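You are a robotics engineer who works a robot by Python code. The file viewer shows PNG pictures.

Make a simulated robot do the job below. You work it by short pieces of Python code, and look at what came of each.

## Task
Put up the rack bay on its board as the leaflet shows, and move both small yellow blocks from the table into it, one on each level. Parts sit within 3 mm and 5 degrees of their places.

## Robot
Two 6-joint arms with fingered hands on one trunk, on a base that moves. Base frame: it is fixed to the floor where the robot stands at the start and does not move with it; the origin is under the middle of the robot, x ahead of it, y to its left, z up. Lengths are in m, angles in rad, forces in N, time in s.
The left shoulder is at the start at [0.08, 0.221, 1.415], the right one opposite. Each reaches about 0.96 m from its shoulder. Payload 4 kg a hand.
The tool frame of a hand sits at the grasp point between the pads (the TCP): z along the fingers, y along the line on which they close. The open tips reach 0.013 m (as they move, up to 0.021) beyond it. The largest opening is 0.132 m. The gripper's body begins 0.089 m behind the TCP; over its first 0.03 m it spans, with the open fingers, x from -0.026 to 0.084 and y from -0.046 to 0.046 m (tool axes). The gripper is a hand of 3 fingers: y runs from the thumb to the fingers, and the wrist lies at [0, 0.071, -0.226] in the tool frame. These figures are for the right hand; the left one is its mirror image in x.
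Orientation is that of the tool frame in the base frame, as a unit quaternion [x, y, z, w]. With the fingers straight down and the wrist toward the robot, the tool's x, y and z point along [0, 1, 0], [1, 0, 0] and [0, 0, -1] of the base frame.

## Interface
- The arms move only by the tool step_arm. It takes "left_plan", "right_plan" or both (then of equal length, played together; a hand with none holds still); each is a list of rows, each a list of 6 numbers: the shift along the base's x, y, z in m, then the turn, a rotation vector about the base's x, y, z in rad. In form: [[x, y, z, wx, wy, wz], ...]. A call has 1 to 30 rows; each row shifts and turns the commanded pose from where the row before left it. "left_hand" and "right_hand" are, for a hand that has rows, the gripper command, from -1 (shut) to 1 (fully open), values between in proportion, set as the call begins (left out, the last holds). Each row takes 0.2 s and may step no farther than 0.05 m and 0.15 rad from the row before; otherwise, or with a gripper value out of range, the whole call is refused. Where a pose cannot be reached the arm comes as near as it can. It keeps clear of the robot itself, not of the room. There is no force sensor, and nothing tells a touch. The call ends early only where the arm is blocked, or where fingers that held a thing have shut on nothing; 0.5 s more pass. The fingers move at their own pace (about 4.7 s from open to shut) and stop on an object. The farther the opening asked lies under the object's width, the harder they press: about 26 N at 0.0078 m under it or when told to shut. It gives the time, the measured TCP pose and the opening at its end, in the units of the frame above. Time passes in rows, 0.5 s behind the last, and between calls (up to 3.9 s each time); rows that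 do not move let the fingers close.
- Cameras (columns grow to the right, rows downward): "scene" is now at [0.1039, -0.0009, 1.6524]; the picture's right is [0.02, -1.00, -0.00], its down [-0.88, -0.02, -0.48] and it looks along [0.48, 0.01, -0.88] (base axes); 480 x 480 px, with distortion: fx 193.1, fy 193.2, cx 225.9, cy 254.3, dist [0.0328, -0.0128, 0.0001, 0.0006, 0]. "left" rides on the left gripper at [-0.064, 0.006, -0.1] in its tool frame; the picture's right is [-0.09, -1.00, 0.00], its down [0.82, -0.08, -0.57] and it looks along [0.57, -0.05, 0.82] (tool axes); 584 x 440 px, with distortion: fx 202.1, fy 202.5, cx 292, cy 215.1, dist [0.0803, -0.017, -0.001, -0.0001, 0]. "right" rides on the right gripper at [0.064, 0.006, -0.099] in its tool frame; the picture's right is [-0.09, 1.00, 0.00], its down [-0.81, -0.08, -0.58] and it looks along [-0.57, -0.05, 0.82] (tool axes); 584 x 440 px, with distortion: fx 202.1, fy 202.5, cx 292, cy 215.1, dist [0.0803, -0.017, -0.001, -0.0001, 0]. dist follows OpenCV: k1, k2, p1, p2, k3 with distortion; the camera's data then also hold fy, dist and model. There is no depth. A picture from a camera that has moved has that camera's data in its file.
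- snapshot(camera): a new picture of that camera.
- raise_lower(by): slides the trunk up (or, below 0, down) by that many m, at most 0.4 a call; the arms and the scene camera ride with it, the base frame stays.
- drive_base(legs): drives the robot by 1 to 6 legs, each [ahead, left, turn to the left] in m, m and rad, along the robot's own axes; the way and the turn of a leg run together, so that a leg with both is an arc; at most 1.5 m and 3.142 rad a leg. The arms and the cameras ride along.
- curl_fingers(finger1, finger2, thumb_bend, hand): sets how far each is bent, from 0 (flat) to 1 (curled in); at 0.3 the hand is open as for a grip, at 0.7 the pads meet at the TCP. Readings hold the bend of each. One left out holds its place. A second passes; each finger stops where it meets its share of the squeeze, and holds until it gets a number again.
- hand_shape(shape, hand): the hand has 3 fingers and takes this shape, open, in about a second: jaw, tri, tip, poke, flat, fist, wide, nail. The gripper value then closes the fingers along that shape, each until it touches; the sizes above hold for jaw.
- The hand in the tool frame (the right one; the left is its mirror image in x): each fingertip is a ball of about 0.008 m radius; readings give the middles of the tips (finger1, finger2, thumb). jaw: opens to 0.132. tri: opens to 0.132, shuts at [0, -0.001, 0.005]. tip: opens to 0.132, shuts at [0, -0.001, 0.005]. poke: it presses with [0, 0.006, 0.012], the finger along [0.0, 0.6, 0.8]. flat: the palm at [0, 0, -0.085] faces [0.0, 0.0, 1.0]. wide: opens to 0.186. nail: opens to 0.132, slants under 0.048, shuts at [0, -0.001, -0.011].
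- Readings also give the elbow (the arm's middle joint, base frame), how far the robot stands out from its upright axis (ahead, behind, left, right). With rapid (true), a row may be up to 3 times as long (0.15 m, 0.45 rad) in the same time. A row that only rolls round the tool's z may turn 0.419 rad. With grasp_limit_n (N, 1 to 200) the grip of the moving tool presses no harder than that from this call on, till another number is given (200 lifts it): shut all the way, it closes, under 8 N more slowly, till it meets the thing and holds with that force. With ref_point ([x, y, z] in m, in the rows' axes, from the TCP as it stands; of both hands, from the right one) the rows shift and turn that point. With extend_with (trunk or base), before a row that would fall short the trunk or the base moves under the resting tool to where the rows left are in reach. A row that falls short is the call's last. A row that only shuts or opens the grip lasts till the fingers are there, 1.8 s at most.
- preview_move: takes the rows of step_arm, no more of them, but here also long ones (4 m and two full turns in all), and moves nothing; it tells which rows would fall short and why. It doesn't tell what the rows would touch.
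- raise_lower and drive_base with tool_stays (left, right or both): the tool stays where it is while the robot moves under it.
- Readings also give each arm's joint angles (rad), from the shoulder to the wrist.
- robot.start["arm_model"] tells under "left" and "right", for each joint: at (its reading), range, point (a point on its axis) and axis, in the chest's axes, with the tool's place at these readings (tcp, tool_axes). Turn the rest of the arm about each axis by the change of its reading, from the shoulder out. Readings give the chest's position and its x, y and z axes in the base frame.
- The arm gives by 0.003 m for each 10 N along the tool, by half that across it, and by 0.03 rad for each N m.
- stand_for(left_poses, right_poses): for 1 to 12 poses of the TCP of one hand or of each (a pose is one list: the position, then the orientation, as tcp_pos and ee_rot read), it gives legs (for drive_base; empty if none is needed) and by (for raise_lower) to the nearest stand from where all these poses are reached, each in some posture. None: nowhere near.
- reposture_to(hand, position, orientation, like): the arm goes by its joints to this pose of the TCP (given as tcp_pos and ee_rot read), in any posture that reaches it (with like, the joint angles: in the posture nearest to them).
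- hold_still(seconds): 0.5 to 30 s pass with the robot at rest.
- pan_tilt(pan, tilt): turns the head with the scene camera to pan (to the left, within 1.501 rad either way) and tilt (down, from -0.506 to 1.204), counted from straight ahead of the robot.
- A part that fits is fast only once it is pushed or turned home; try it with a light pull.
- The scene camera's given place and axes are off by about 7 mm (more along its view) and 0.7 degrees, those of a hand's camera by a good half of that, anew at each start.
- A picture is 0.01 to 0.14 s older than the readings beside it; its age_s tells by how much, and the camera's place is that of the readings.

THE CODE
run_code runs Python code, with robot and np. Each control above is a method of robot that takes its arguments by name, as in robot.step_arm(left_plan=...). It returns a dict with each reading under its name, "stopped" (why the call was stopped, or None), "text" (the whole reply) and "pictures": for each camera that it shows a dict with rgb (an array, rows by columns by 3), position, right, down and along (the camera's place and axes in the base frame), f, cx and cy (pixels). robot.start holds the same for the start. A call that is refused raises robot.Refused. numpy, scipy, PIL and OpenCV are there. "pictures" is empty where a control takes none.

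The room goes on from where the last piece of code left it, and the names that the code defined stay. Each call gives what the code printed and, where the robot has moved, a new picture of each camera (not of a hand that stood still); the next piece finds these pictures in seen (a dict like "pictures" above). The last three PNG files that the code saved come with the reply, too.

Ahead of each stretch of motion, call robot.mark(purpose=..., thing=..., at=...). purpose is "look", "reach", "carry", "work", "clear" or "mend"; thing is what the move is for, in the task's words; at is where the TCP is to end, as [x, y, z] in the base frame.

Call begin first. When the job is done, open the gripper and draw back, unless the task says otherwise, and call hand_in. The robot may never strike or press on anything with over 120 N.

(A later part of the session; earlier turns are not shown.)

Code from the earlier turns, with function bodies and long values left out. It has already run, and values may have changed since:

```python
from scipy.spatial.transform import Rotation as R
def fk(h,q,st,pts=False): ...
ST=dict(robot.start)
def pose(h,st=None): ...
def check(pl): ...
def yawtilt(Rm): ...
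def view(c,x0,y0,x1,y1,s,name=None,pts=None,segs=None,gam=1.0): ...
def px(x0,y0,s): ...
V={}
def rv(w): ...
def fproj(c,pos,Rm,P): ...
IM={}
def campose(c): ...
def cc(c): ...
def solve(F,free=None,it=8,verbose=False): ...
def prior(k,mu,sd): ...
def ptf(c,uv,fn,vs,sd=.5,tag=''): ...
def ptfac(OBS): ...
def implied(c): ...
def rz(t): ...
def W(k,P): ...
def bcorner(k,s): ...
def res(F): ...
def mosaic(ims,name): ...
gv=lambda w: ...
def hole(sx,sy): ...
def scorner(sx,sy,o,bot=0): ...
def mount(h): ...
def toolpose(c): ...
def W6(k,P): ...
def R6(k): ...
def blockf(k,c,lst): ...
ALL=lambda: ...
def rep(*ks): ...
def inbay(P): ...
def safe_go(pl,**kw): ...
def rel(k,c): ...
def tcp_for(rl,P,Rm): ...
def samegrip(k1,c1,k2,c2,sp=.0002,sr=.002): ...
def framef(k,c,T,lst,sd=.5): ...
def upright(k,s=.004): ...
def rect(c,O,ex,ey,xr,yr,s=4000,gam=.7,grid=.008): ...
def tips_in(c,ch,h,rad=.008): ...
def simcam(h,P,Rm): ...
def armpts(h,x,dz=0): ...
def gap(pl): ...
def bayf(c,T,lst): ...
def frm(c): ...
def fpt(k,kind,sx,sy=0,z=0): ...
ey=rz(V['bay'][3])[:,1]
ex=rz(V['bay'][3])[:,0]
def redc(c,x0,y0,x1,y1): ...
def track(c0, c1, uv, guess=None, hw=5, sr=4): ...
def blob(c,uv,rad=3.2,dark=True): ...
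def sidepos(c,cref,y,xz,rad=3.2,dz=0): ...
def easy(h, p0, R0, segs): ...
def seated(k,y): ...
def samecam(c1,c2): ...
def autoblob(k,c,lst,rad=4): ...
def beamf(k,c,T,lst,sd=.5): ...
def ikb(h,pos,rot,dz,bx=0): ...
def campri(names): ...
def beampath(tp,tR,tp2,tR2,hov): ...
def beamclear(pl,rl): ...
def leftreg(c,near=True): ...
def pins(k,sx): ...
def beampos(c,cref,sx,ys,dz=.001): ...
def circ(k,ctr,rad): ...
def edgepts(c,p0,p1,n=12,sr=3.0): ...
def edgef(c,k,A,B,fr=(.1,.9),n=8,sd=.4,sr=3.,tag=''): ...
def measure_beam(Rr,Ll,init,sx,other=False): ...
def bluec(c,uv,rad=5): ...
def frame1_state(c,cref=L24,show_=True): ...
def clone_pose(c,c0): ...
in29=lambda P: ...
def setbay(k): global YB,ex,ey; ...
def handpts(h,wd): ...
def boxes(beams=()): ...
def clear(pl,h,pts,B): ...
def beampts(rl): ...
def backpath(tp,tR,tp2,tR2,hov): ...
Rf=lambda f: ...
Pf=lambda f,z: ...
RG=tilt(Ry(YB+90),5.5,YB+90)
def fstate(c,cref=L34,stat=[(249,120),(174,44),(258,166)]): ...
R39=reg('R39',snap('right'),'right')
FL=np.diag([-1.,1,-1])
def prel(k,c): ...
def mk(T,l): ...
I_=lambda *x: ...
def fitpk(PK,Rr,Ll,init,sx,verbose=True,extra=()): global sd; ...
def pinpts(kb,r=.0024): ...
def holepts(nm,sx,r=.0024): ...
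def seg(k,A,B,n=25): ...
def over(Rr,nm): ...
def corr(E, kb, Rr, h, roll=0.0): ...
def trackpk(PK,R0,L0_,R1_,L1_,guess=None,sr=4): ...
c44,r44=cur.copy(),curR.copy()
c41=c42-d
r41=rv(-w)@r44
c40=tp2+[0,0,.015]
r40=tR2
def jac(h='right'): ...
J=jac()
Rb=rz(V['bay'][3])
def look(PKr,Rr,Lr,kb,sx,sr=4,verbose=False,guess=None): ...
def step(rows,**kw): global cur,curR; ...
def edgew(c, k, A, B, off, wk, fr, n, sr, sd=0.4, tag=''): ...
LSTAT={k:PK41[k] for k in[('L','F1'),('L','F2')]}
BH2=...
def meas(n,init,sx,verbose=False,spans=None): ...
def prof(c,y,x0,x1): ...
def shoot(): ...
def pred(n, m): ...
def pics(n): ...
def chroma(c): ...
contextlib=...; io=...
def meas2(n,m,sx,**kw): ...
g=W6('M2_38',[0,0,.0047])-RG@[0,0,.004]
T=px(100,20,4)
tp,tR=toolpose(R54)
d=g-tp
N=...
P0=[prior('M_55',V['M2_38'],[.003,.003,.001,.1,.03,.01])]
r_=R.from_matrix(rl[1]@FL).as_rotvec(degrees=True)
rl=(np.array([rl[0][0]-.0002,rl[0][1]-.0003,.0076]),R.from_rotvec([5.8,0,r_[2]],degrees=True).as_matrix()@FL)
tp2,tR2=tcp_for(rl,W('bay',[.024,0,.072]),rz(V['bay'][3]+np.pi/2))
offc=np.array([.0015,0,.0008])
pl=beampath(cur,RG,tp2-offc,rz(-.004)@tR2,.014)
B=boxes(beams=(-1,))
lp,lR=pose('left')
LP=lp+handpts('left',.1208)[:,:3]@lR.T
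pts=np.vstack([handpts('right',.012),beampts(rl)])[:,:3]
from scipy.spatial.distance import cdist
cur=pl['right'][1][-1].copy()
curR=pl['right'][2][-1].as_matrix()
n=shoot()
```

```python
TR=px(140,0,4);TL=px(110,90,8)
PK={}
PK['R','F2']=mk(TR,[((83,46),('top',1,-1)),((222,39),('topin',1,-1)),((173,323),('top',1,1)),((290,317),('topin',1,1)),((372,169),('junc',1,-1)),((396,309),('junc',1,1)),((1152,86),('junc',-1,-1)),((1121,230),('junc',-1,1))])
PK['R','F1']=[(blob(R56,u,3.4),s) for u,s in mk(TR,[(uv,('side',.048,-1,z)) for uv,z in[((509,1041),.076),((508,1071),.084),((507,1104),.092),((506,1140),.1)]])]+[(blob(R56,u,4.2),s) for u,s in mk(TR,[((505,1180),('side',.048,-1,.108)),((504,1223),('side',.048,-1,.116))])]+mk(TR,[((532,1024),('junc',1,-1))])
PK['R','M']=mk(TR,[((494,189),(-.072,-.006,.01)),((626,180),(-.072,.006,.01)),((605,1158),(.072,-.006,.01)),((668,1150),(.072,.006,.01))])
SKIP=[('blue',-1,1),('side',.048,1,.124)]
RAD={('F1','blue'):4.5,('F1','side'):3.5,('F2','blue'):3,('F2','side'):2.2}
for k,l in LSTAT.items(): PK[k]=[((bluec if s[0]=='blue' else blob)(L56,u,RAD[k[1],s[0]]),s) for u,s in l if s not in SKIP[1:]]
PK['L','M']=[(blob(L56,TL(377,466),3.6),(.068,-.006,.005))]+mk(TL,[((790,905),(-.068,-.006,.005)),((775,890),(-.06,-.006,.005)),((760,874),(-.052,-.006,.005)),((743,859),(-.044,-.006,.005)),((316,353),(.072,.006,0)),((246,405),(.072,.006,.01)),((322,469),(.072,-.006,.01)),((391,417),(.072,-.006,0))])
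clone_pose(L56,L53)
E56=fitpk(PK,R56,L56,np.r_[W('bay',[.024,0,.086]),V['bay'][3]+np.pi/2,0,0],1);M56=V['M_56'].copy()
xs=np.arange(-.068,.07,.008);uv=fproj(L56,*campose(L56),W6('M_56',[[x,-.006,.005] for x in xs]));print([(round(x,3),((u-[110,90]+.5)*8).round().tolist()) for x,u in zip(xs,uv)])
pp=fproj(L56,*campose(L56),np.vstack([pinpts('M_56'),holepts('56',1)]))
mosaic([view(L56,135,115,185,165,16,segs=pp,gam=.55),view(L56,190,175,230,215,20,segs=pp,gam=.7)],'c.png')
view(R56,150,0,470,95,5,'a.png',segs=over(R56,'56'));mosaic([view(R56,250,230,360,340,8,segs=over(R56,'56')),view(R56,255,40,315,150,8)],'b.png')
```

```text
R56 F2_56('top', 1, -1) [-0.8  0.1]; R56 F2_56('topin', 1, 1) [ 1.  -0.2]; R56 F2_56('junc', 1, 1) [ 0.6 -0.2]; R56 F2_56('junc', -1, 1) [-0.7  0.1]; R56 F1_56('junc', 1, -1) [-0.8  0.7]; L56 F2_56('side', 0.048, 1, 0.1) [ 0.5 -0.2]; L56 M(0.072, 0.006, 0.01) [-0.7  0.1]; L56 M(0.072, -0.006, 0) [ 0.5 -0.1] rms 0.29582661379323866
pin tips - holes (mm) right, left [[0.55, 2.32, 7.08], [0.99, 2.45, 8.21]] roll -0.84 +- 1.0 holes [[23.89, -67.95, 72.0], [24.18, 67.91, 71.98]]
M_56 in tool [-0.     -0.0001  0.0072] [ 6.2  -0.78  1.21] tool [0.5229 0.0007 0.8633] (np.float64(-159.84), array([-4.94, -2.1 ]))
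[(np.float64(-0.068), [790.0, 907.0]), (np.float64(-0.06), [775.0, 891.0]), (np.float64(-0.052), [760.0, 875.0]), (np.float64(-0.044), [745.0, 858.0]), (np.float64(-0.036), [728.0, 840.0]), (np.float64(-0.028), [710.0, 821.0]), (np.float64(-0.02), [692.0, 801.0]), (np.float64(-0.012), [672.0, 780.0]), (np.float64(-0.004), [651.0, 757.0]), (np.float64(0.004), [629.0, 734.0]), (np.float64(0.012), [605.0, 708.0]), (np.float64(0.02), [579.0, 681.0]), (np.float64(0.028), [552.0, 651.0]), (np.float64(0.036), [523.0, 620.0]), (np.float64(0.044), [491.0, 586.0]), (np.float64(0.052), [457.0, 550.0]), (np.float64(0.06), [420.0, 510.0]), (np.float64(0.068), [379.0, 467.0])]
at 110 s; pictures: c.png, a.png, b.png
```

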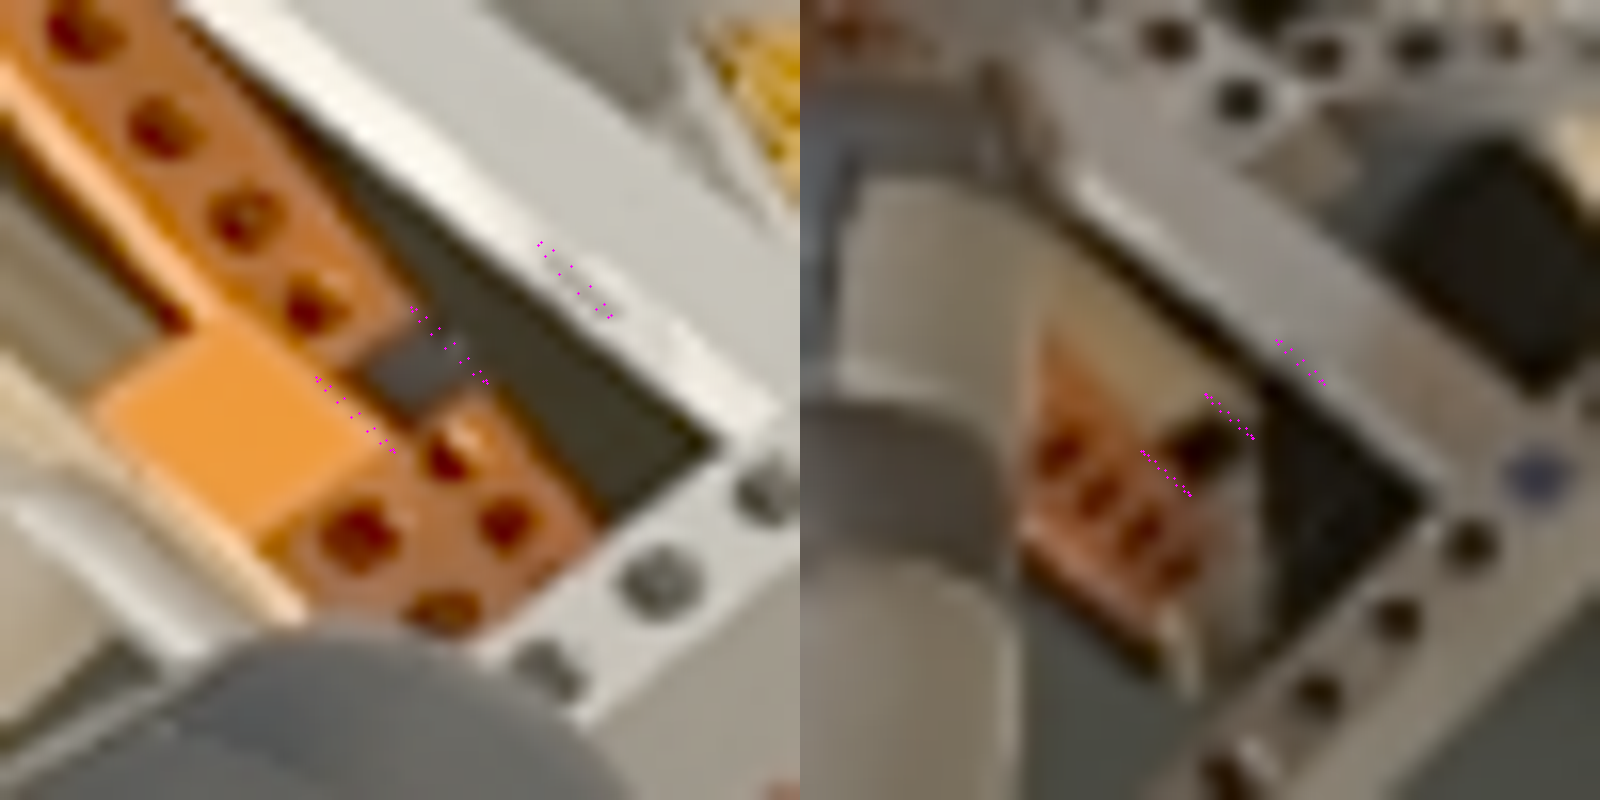

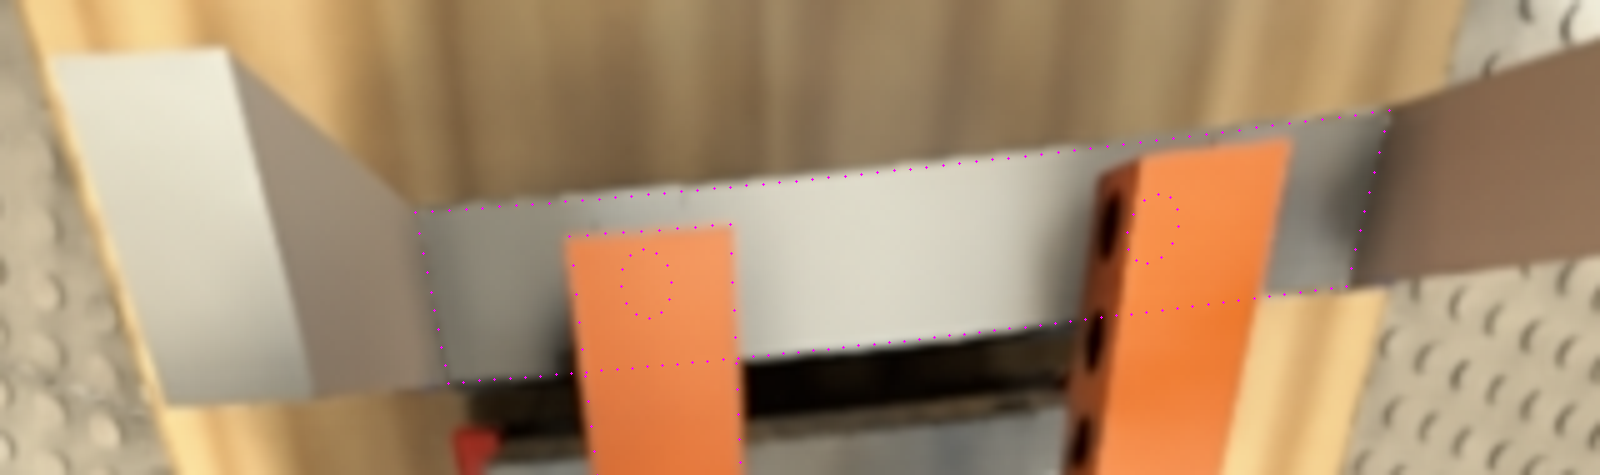

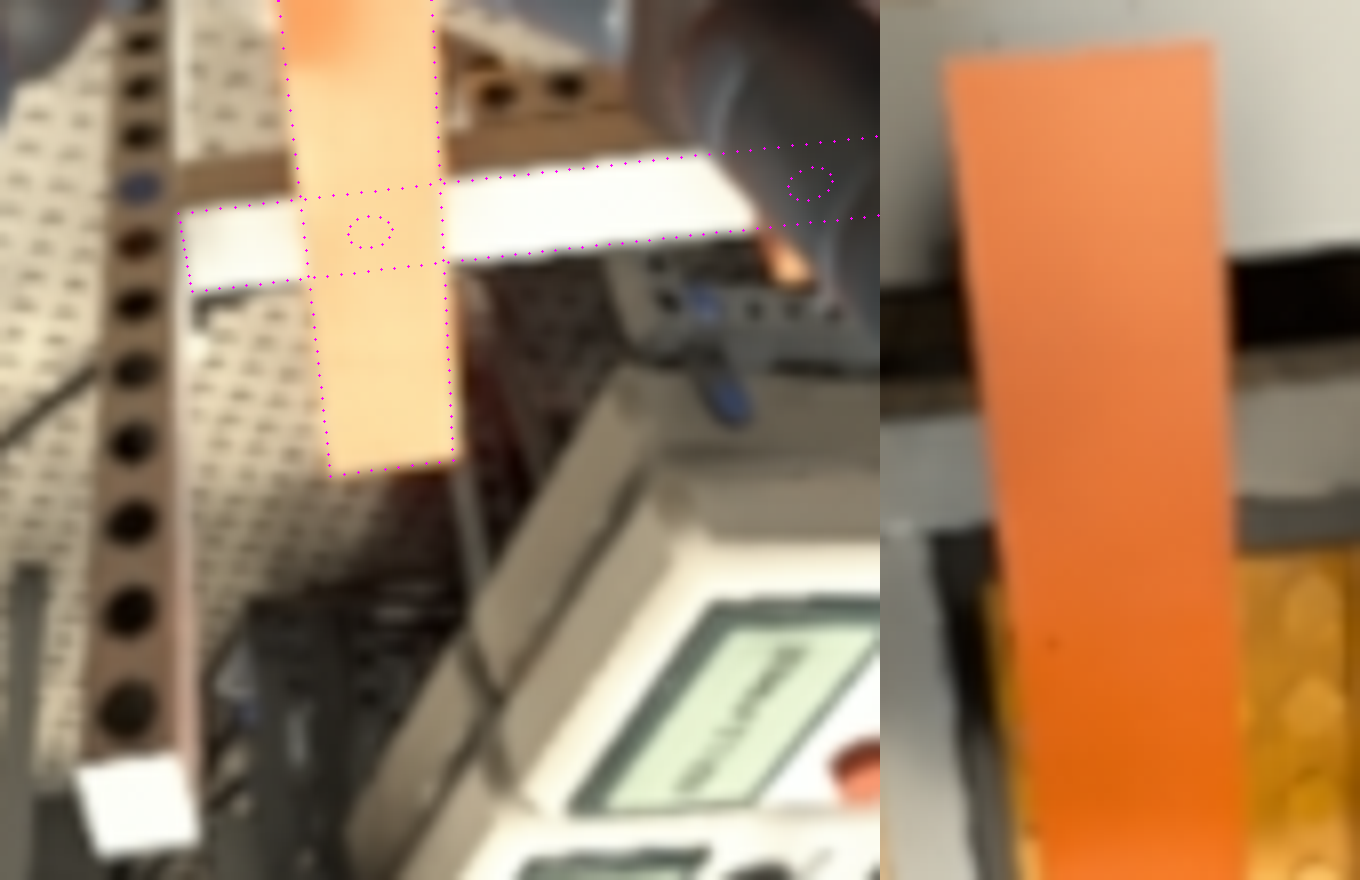

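```python
BH2[1]=[(.068,3.6),(.02,2.6),(.012,2.5),(-.06,1.5),(-.052,1.5),(-.044,1.6)]
ROLL=[6.0,.6]
with contextlib.redirect_stdout(io.StringIO()): meas(56,M56,1)
E56b=meas(56,V['M_56'],1,verbose=True)
# commanded history
CM={40:(c40,r40),41:(c41,r41),44:(c44,r44)}
p=c44+.0002*ex-.0003*ey+[0,0,.0008];r_=rz(-.0013)@r44;CM[45]=(p,r_)
p=p+J[0,:3]*.002;r_=rv(J[0,3:]*.002)@r_;CM[46]=(p,r_)
p=p+Rb@[-.0005,.0001,-.0004];r_=rv(Rb@[-.006,0,.0072])@r_;CM[47]=(p,r_)
p=p+Rb@[-.00115,-.0003,-.0002];CM[49]=(p,r_)
p=p+[0,0,-.0045];CM[50]=(p,r_)
p=p-.0004*ex+[0,0,-.0003];r_=rv(Rb@[-.012,0,0])@r_;CM[53]=(p,r_)
CM[56]=(cur.copy(),curR.copy());CM[54]=(np.array([.592,-.277,.8008]),RG);CM[55]=(np.array([.5913,-.2759,.7791]),RG);CM[38]=(np.array([.5774,-.2321,.8006]),RG);CM[39]=(np.array([.5765,-.2325,.779]),RG)
def jerr(n):
    c=IM['R%d'%n];st=c['st'];q=np.array(st['right_joint angles'],float);p0,R0=fk('right',q,st);Jm=[]
    for i in(0,1,3,4,5,6):
        q2=q.copy();q2[i]+=1e-5;p1,R1_=fk('right',q2,st);Jm.append(np.r_[p1-p0,R.from_matrix(R1_@R0.T).as_rotvec()]/1e-5)
    tp,tR=toolpose(c);e=np.r_[tp-CM[n][0],R.from_matrix(tR@CM[n][1].T).as_rotvec()]
    print(n,'bay mm',(e[:3]@Rb*1000).round(1),'mrad',(e[3:]@Rb*1000).round(1),'joints',(np.linalg.solve(np.array(Jm).T,e)*1000).round(1),'read-cmd',((np.array(st['right_tcp_pos'])-CM[n][0])@Rb*1000).round(1),st['robot x, y, heading'],st['chest axes'][0])
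for n in sorted(CM): jerr(n)
```

```text
R M_side 1.1; R M_side 0.1; R M_side 0.2; R M_side 0.2; R M_end 0.1; R M_end 0.1; R F2bar 0.1; R F2bar 0.4; R F2bar 0.2; R F2bar 0.4; R F2junc 0.9; R F2junc 1.0; R F2topin 0.0; R F2top 0.2; R F2post 0.8; R F2post 0.3; R F2post 0.4; R F2post 0.2; R F1_56('side', 0.048, -1, 0.076) 0.1; R F1_56('side', 0.048, -1, 0.084) 0.1; R F1_56('side', 0.048, -1, 0.092) 0.1; R F1_56('side', 0, -1, 0.06) 0.2; R F1_56('side', 0.048, -1, 0.108) 0.1; R F1_56('side', 0.048, -1, 0.116) 0.1; R F1bar 0.1; R F1bar 0.1; L F1_56('blue', 1, 1) 0.1; L F1_56('side', 0.048, 1, 0.084) 0.0; L F1_56('side', 0.048, 1, 0.06) 0.1; L F1_56('side', -0.048, 1, 0.076) 0.1; L F1_56('side', 0, 1, 0.06) 0.0; L F1_56('side', -0.048, 1, 0.012) 0.1; L F1_56('side', 0.048, 1, 0.012) 0.1; L F2_56('blue', 1, 1) 0.3; L F2_56('side', 0.048, 1, 0.012) 0.4; L F2_56('side', 0.048, 1, 0.084) 0.3; L F2_56('side', 0.048, 1, 0.092) 0.2; L F2_56('side', 0.048, 1, 0.1) 0.4; L bh0.068 0.3; L bh0.02 0.1; L bh0.012 0.5; L bh-0.06 0.3; L bh-0.052 0.1; L bh-0.044 0.2; L M_endv 0.0 [0.0003] [0.0002]
56 tips-holes [[0.43, 2.62, 7.44], [0.88, 2.38, 8.11]] roll -0.74 +- 0.6 holes [[23.89, -68.08, 72.02], [24.09, 68.16, 71.99]]
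M_56 in tool [-0.0002 -0.0002  0.0072] [ 6.29 -0.34  1.15] tool [0.5228 0.0006 0.8634] (np.float64(-159.86), array([-5.19, -1.92]))
38 bay mm [ 0.9 -0.7 -0.4] mrad [-0.3  6.7  2.5] joints [ 0.4  6.8 -7.8 -0.8 -3.  -5.4] read-cmd [ 1.1  0.6 -0.1] [0.1673, 0.003, 0.005] [1.0, 0.0014, -0.0017]
39 bay mm [ 0.6 -1.6 -0.7] mrad [-3.   5.1  2.4] joints [ 1.6  5.6 -8.1 -3.8  0.3 -3.5] read-cmd [1.6 0.3 0.8] [0.1673, 0.003, 0.005] [1.0, 0.0015, -0.0017]
40 bay mm [ 1.3 -1.1  1.3] mrad [-3.   1.6  2.3] joints [ 4.3  3.1  1.7  2.7 -5.9 -9.4] read-cmd [ 1.6 -1.6  1.9] [0.1673, 0.003, 0.005] [1.0, 0.0015, -0.0014]
41 bay mm [ 1.  -0.8  0.6] mrad [-1.3  0.2  5.3] joints [  4.    1.4   0.6   4.7  -0.2 -11.5] read-cmd [ 1.5 -0.2  1.1] [0.1673, 0.003, 0.005] [1.0, 0.0015, -0.0013]
44 bay mm [0.7 0.  1.1] mrad [-0.8 -0.2  8.2] joints [  1.4   0.8   2.7   5.1  -1.1 -12. ] read-cmd [1.1 0.5 1.7] [0.1673, 0.003, 0.005] [1.0, 0.0015, -0.0013]
45 bay mm [0.3 0.  1. ] mrad [-1.4  0.3  9.8] joints [  0.7   0.3   2.7   5.4  -1.1 -13.1] read-cmd [0.8 0.5 1.5] [0.1673, 0.003, 0.005] [1.0, 0.0015, -0.0013]
46 bay mm [0.5 0.1 1. ] mrad [-0.4  1.4  3.4] joints [ 1.3  1.6  1.8  3.7 -3.4 -6.9] read-cmd [1.  0.5 1.5] [0.1673, 0.003, 0.005] [1.0, 0.0015, -0.0013]
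47 bay mm [1.5 0.3 0.2] mrad [ 2.9 -5.   3.5] joints [ 2.3  0.2 -0.2  2.7  7.2 -4.9] read-cmd [ 0.9  0.8 -0.4] [0.1673, 0.003, 0.005] [1.0, 0.0015, -0.0014]
49 bay mm [1.4 0.1 0.8] mrad [ 2.4 -5.8  5.1] joints [ 2.2 -0.9  2.2  2.9  6.7 -6.8] read-cmd [ 1.3 -0.1  0.9] [0.1673, 0.003, 0.005] [1.0, 0.0015, -0.0014]
50 bay mm [ 1.7 -0.   0.8] mrad [ 1.2 -1.8  4. ] joints [ 3.8  2.1  0.4  4.8  1.7 -9.1] read-cmd [ 1.2 -0.   1.1] [0.1673, 0.003, 0.005] [1.0, 0.0015, -0.0015]
53 bay mm [2.  0.1 0.8] mrad [-1.6  1.4  5.1] joints [  3.    5.2  -1.6   4.7  -3.  -11.1] read-cmd [2.8 0.5 0.8] [0.1673, 0.003, 0.005] [1.0, 0.0015, -0.0014]
54 bay mm [ 1.2 -1.6 -0.3] mrad [-0.1  7.4  4.3] joints [ 1.6  8.6 -9.6 -0.8 -1.7 -8.2] read-cmd [1.6 0.3 1.1] [0.1673, 0.003, 0.005] [1.0, 0.0015, -0.0017]
55 bay mm [ 0.2 -2.1  0.4] mrad [-3.2  7.8  4.4] joints [ 2.   5.4 -4.8 -3.7 -2.9 -8.5] read-cmd [ 0.8 -0.4  0.1] [0.1673, 0.003, 0.005] [1.0, 0.0015, -0.0017]
56 bay mm [1.6 1.9 0.7] mrad [-0.9 -4.4  6.7] joints [-4.4  3.1 -1.2 -1.5  2.4 -2. ] read-cmd [3.  1.2 1. ] [0.1673, 0.003, 0.005] [1.0, 0.0015, -0.0015]
at 110 s; pictures: none, as the robot has not moved
```

```python
Ea=(E56+E56b)/2-np.array([[.0005,.001,0],[.00035,.001,0]])
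d,w=corr(Ea,'M_56',R56,.0012,roll=.008);print(d@Rb,w@Rb)
pl=easy('right',cur,curR,[(cur+d,rv(w)@curR,3)]);safe_go(pl);cur=cur+d;curR=rv(w)@curR
def pics2(n):
    l,r_=IM['L%d'%n],IM['R%d'%n];pp=fproj(l,*campose(l),np.vstack([pinpts('M_%d'%n),W6('M_%d'%n,[[x,-.006,.005] for x in xs])]))
    mosaic([view(l,140,110,190,160,16,gam=.55,segs=pp),view(l,190,172,230,212,20,gam=.7,segs=pp)],'c.png');view(r_,130,0,470,95,5,'a.png',segs=over(r_,str(n)));view(r_,250,230,360,340,8,'b.png',segs=over(r_,str(n)))
n=shoot();E=meas2(n,n-1,1,verbose=True);CM[n]=(cur.copy(),curR.copy());jerr(n);pics2(n)
```

```text
[-0.0002 -0.0014 -0.0065] [-0.0066  0.008   0.0044]
left [0.6144 0.1668 0.8474] (np.float64(-162.27), array([-14.93, -41.17])) 0.1208 [0.34, 0.34, 0.34]
right [ 0.5228 -0.0017  0.8558] (np.float64(-160.05), array([-5.07, -2.46])) 0.0087 [0.69, 0.69, 0.67]
t 111.3 stopped None chest [0.1719, 0.0012, 1.5142]
57 111.3 cmd [ 0.5221 -0.0031  0.8562] (np.float64(-160.03), array([-5.76, -2.45])) read [0.5228, -0.0017, 0.8558] [-0.735, -0.199, 0.0, 1.731, -0.267, -0.988, -2.674] 0.0087
R M_side 1.4; R M_side 0.3; R M_side 0.3; R M_side 0.2; R M_end 0.0; R M_end 0.3; R F2bar 0.2; R F2bar 0.2; R F2bar 0.3; R F2bar 0.2; R F2junc 0.8; R F2junc 0.7; R F2topin 0.2; R F2top 0.2; R F2post 0.1; R F2post 0.2; R F2post 0.3; R F2post 0.1; R F1_57('side', 0.048, -1, 0.076) 0.1; R F1_57('side', 0.048, -1, 0.084) 0.1; R F1_57('side', 0.048, -1, 0.092) 0.2; R F1_57('side', 0, -1, 0.06) 0.2; R F1_57('side', 0.048, -1, 0.108) 0.3; R F1_57('side', 0.048, -1, 0.116) 0.3; R F1bar 0.1; R F1bar 0.1; L F1_57('blue', 1, 1) 0.1; L F1_57('side', 0.048, 1, 0.084) 0.1; L F1_57('side', 0.048, 1, 0.06) 0.0; L F1_57('side', -0.048, 1, 0.076) 0.1; L F1_57('side', 0, 1, 0.06) 0.1; L F1_57('side', -0.048, 1, 0.012) 0.1;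 L F1_57('side', 0.048, 1, 0.012) 0.1; L F2_57('blue', 1, 1) 0.2; L F2_57('side', 0.048, 1, 0.012) 0.3; L F2_57('side', 0.048, 1, 0.084) 0.2; L F2_57('side', 0.048, 1, 0.092) 0.2; L F2_57('side', 0.048, 1, 0.1) 0.2; L bh0.068 0.1; L bh0.02 0.2; L bh0.012 0.6; L bh-0.06 0.0; L bh-0.052 0.2; L bh-0.044 0.2; L M_endv 0.1 [0.0004] [0.0002]
57 tips-holes [[-0.35, 0.34, 1.55], [-0.14, 0.1, 0.93]] roll -0.65 +- 0.6 holes [[23.96, -68.05, 71.93], [24.18, 68.18, 72.03]]
M_57 in tool [-0.0004 -0.0004  0.0074] [ 6.22 -0.36  1.06] tool [ 0.5225 -0.0019  0.857 ] (np.float64(-159.9), array([-5.04, -2.42]))
57 bay mm [0.7 0.9 0.9] mrad [ -3.3 -12.    2.5] joints [ -7.4  -3.4   4.  -12.4   7.5   9. ] read-cmd [ 1.1  1.1 -0.4] [0.1673, 0.003, 0.005] [1.0, 0.0015, -0.0015]
at 111 s; pictures: scene, right, c.png, a.png, b.png
```

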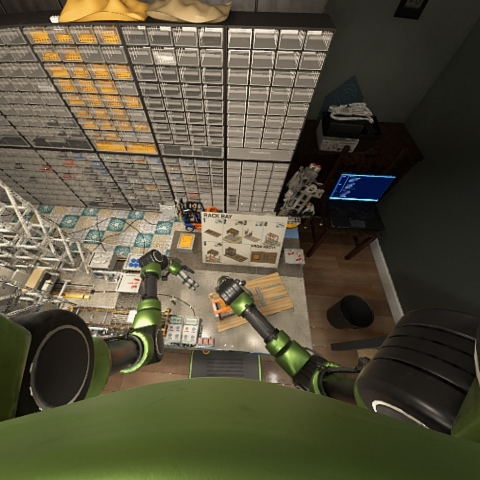

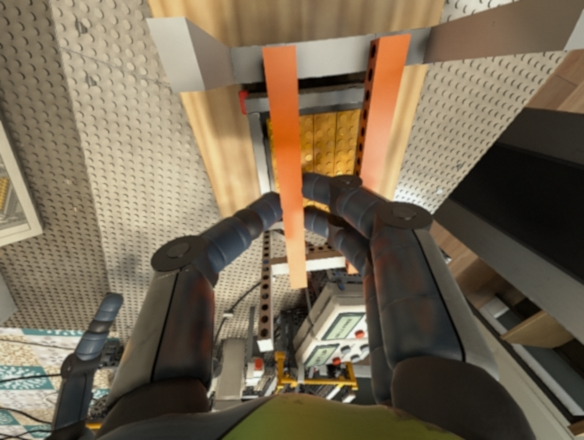

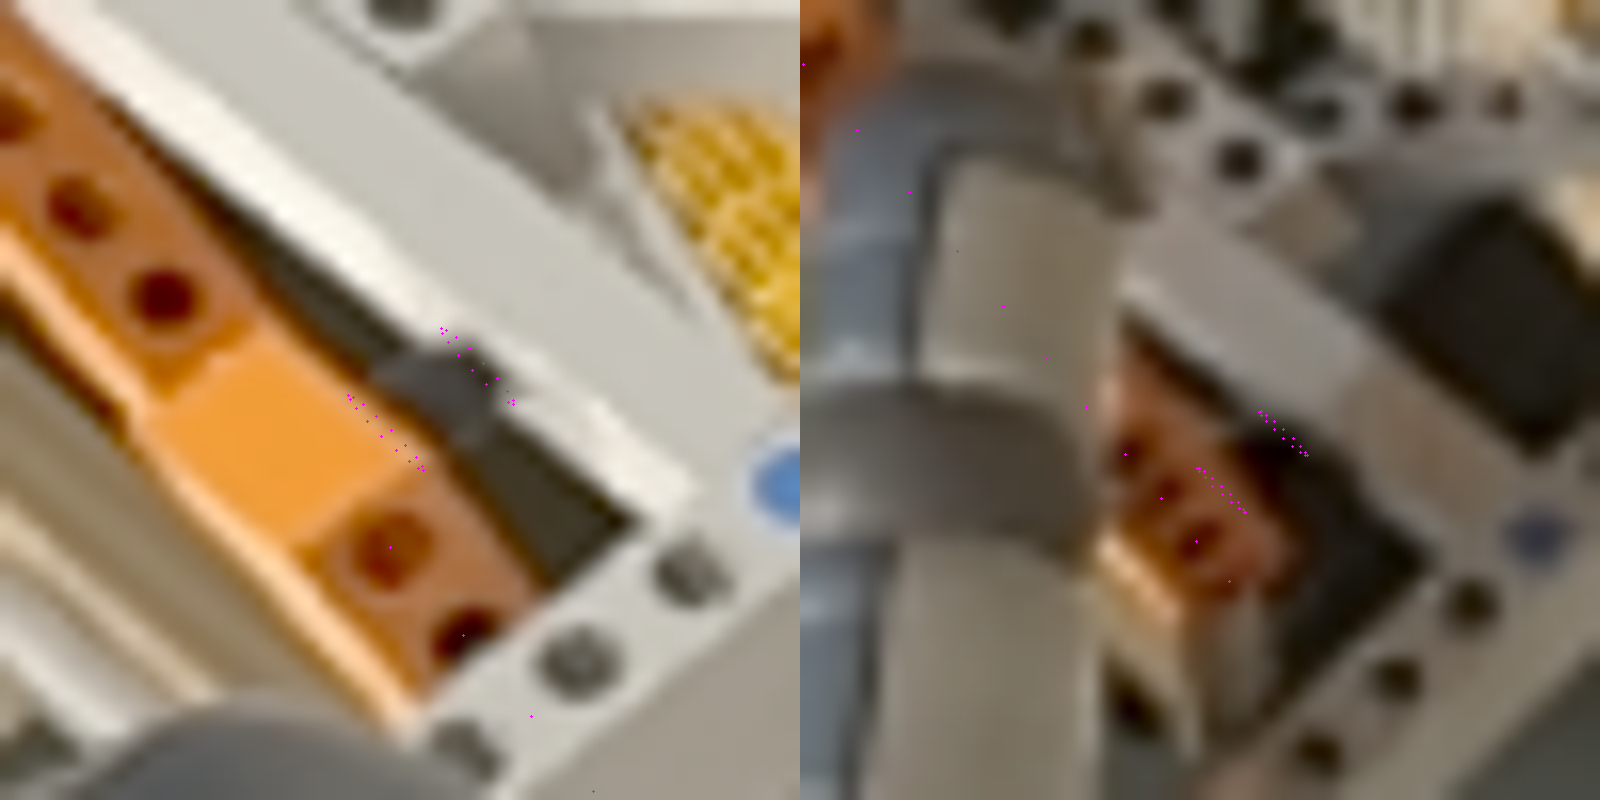

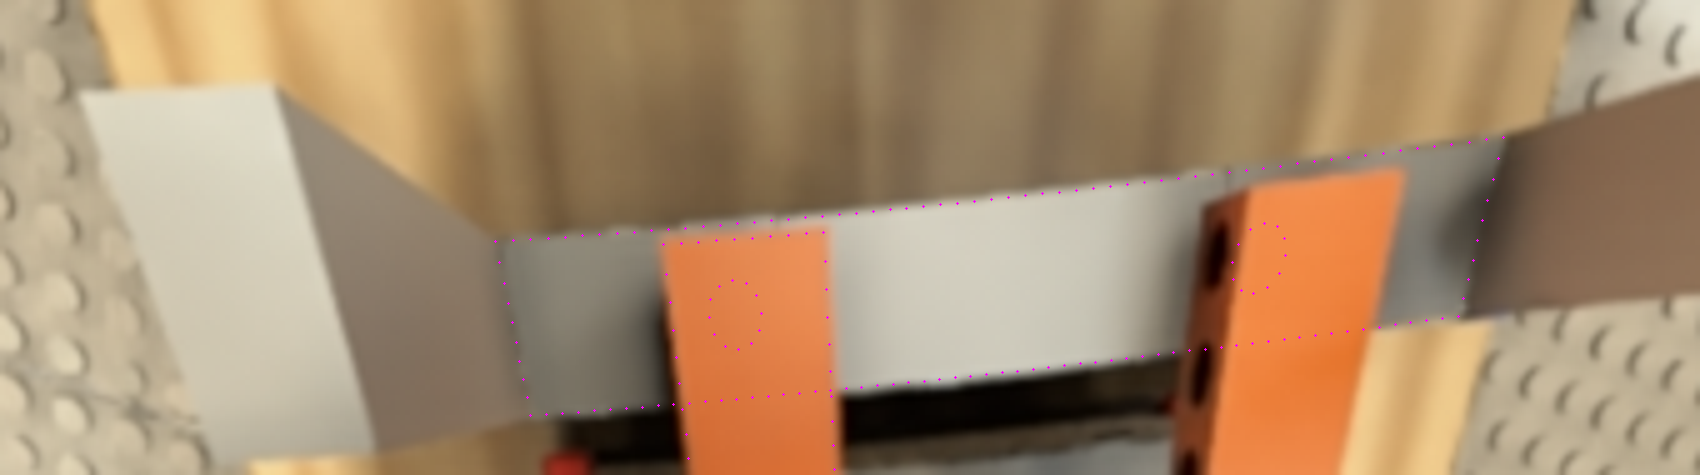

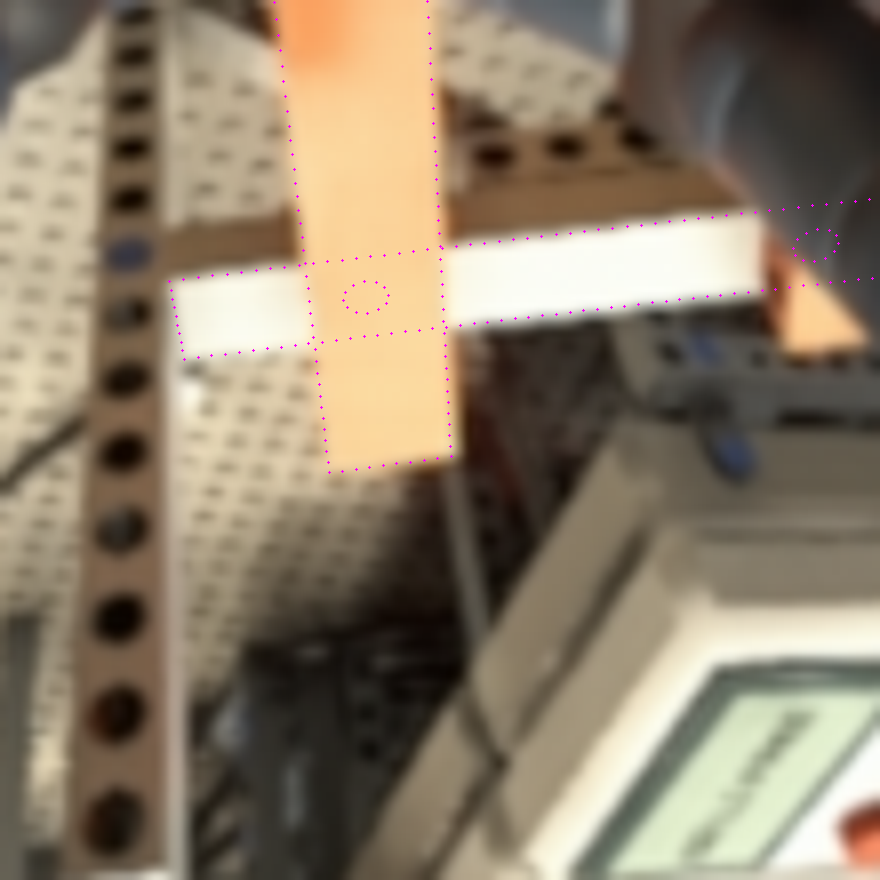

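```python
robot.mark(purpose='work',thing='second orange beam',at=[0.5228,-0.002,0.8493])
step([[0,0,-.0015,0,0,0]]*3)
n=shoot();E=meas2(n,n-1,1,verbose=True);CM[n]=(cur.copy(),curR.copy());jerr(n);pics2(n)
```

```text
58 112.3 cmd [ 0.5221 -0.0031  0.8517] (np.float64(-160.03), array([-5.76, -2.45])) read [0.5246, -0.0013, 0.8524] [-0.726, -0.192, 0.0, 1.716, -0.258, -0.983, -2.683] 0.0087
R M_side 0.6; R M_side 0.1; R M_side 0.3; R M_side 0.2; R M_end 0.1; R M_end 0.3; R F2bar 0.3; R F2bar 0.4; R F2bar 0.1; R F2bar 0.1; R F2junc 0.2; R F2junc 0.6; R F2topin 0.2; R F2top 0.1; R F2post 0.2; R F2post 0.5; R F2post 0.4; R F2post 0.1; R F1_58('side', 0.048, -1, 0.076) 0.2; R F1_58('side', 0.048, -1, 0.084) 0.1; R F1_58('side', 0.048, -1, 0.092) 0.2; R F1_58('side', 0, -1, 0.06) 0.3; R F1_58('side', 0.048, -1, 0.108) 0.1; R F1_58('side', 0.048, -1, 0.116) 0.2; R F1bar 0.2; R F1bar 0.1; L F1_58('blue', 1, 1) 0.0; L F1_58('side', 0.048, 1, 0.084) 0.1; L F1_58('side', 0.048, 1, 0.06) 0.2; L F1_58('side', -0.048, 1, 0.076) 0.1; L F1_58('side', 0, 1, 0.06) 0.0; L F1_58('side', -0.048, 1, 0.012) 0.4; L F1_58('side', 0.048, 1, 0.012) 0.3; L F2_58('blue', 1, 1) 0.2; L F2_58('side', 0.048, 1, 0.012) 0.3; L F2_58('side', 0.048, 1, 0.084) 0.1; L F2_58('side', 0.048, 1, 0.092) 0.2; L F2_58('side', 0.048, 1, 0.1) 0.5; L bh0.068 0.2; L bh0.02 0.2; L bh0.012 0.7; L bh-0.06 0.4; L bh-0.052 0.4; L bh-0.044 0.7; L M_endv 0.1 [0.0003] [0.0002]
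58 tips-holes [[-0.32, 0.24, -3.51], [-0.02, -0.08, -3.43]] roll -0.19 +- 0.6 holes [[24.03, -68.35, 71.98], [24.22, 67.97, 71.95]]
M_58 in tool [-0.0003 -0.0004  0.0076] [ 6.2  -0.71  1.09] tool [ 0.5229 -0.0021  0.8525] (np.float64(-159.89), array([-5.43, -2.66]))
58 bay mm [1.  0.6 0.9] mrad [-5.  -4.3  2.9] joints [-4.9  1.5  0.7 -7.6 -0.7  2.6] read-cmd [2.9 0.8 0.7] [0.1673, 0.003, 0.005] [1.0, 0.0015, -0.0016]
at 112 s; pictures: scene, right, c.png, a.png, b.png
```

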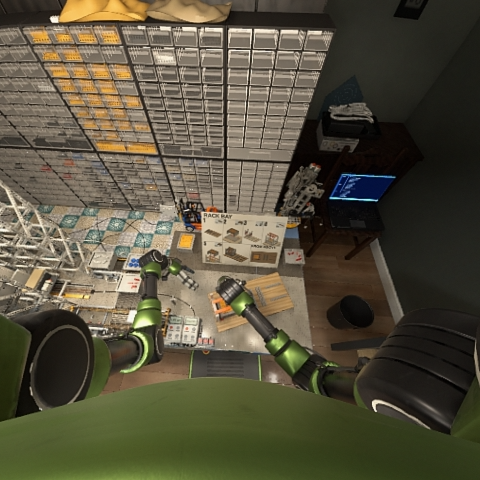

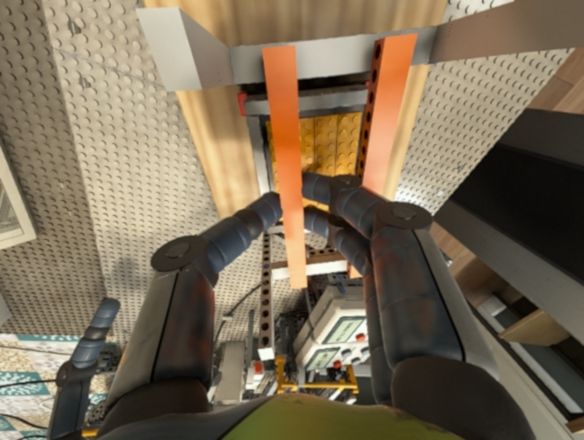

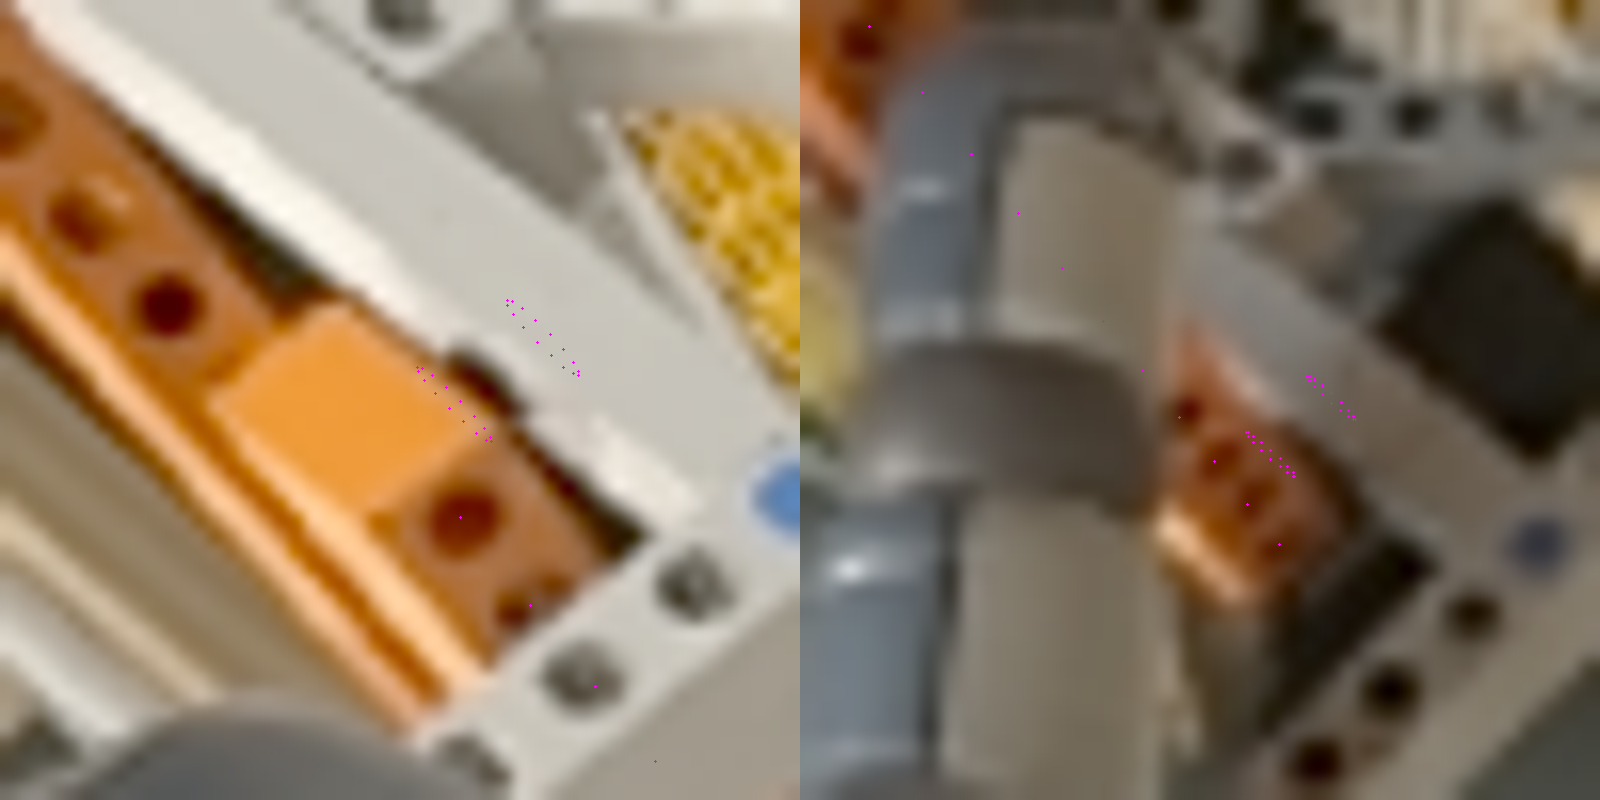

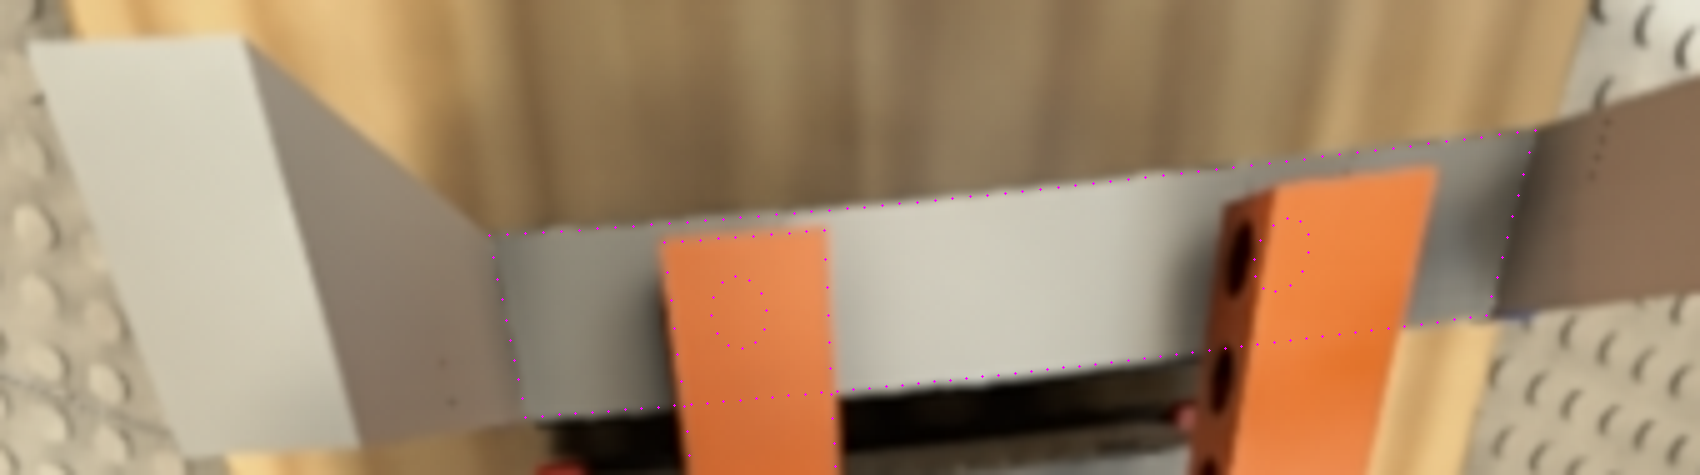

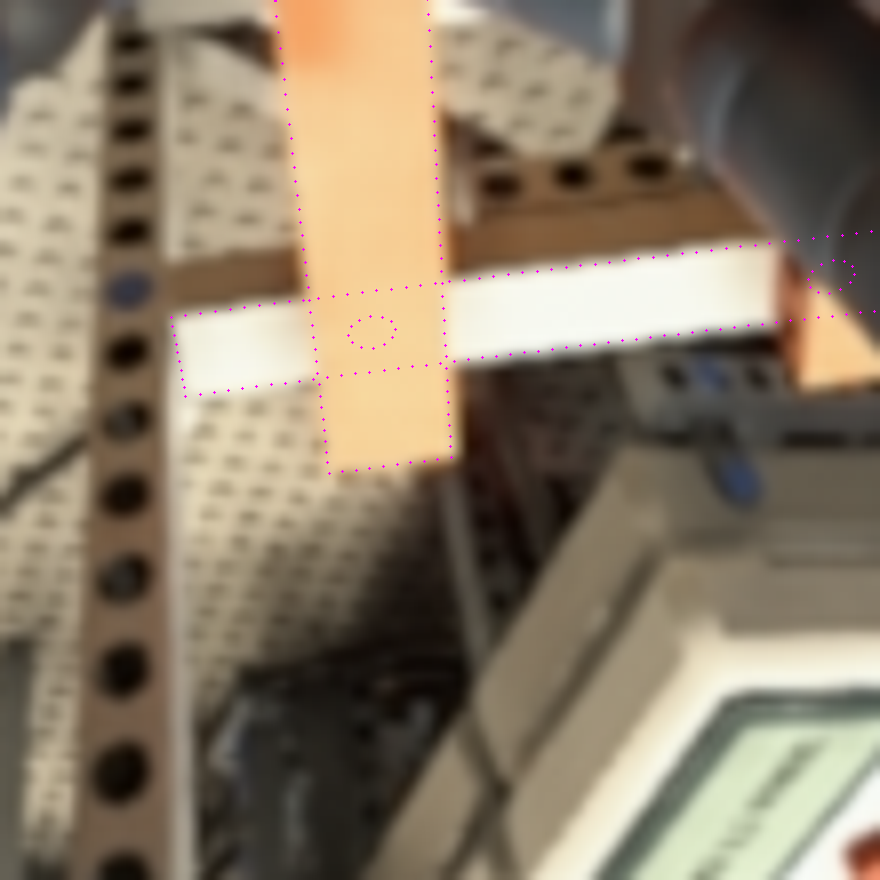

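```python
d=-.0002*ex
step([[0,0,-.002,0,0,0],[0,0,-.002,0,0,0],np.r_[d+[0,0,-.0025],0,0,0],[0,0,-.0025,0,0,0]])
n=shoot();E=meas2(n,n-1,1);CM[n]=(cur.copy(),curR.copy());jerr(n);pics2(n);fstate(IM['L%d'%n]);view(IM['L%d'%n],90,30,290,240,5,'b.png')
```

```text
59 113.3 cmd [ 0.5219 -0.0031  0.8427] (np.float64(-160.03), array([-5.76, -2.45])) read [0.5235, -0.0007, 0.8479] [-0.728, -0.188, 0.0, 1.696, -0.26, -0.965, -2.677] 0.0092
59 tips-holes [[-0.08, 0.14, -6.44], [0.05, -0.16, -6.65]] roll -0.32 +- 0.6 holes [[24.04, -68.09, 71.92], [24.11, 68.21, 72.04]]
M_59 in tool [-0.0002 -0.0002  0.0064] [ 6.2  -0.32  1.09] tool [ 0.5229 -0.0019  0.8482] (np.float64(-159.76), array([-5.4 , -2.31]))
59 bay mm [1.4 0.8 5.6] mrad [ 0.8 -6.7  4.7] joints [-1.4 -2.4 17.7  1.6 -7.7 -6.4] read-cmd [2.3 1.8 5.2] [0.1673, 0.003, 0.005] [1.0, 0.0014, -0.0003]
L59 cam shift [ 0.38 -0.62] F1 foot near/far [[-0.5, 0.1], [-0.4, -0.2]] bar far [-0.1, 0.2] | F2 foot, bar, top [[-0.6, 0.2], [-0.3, 0.9], [0.2, -1.6]]
at 113 s; pictures: scene, right, c.png, a.png, b.png
```

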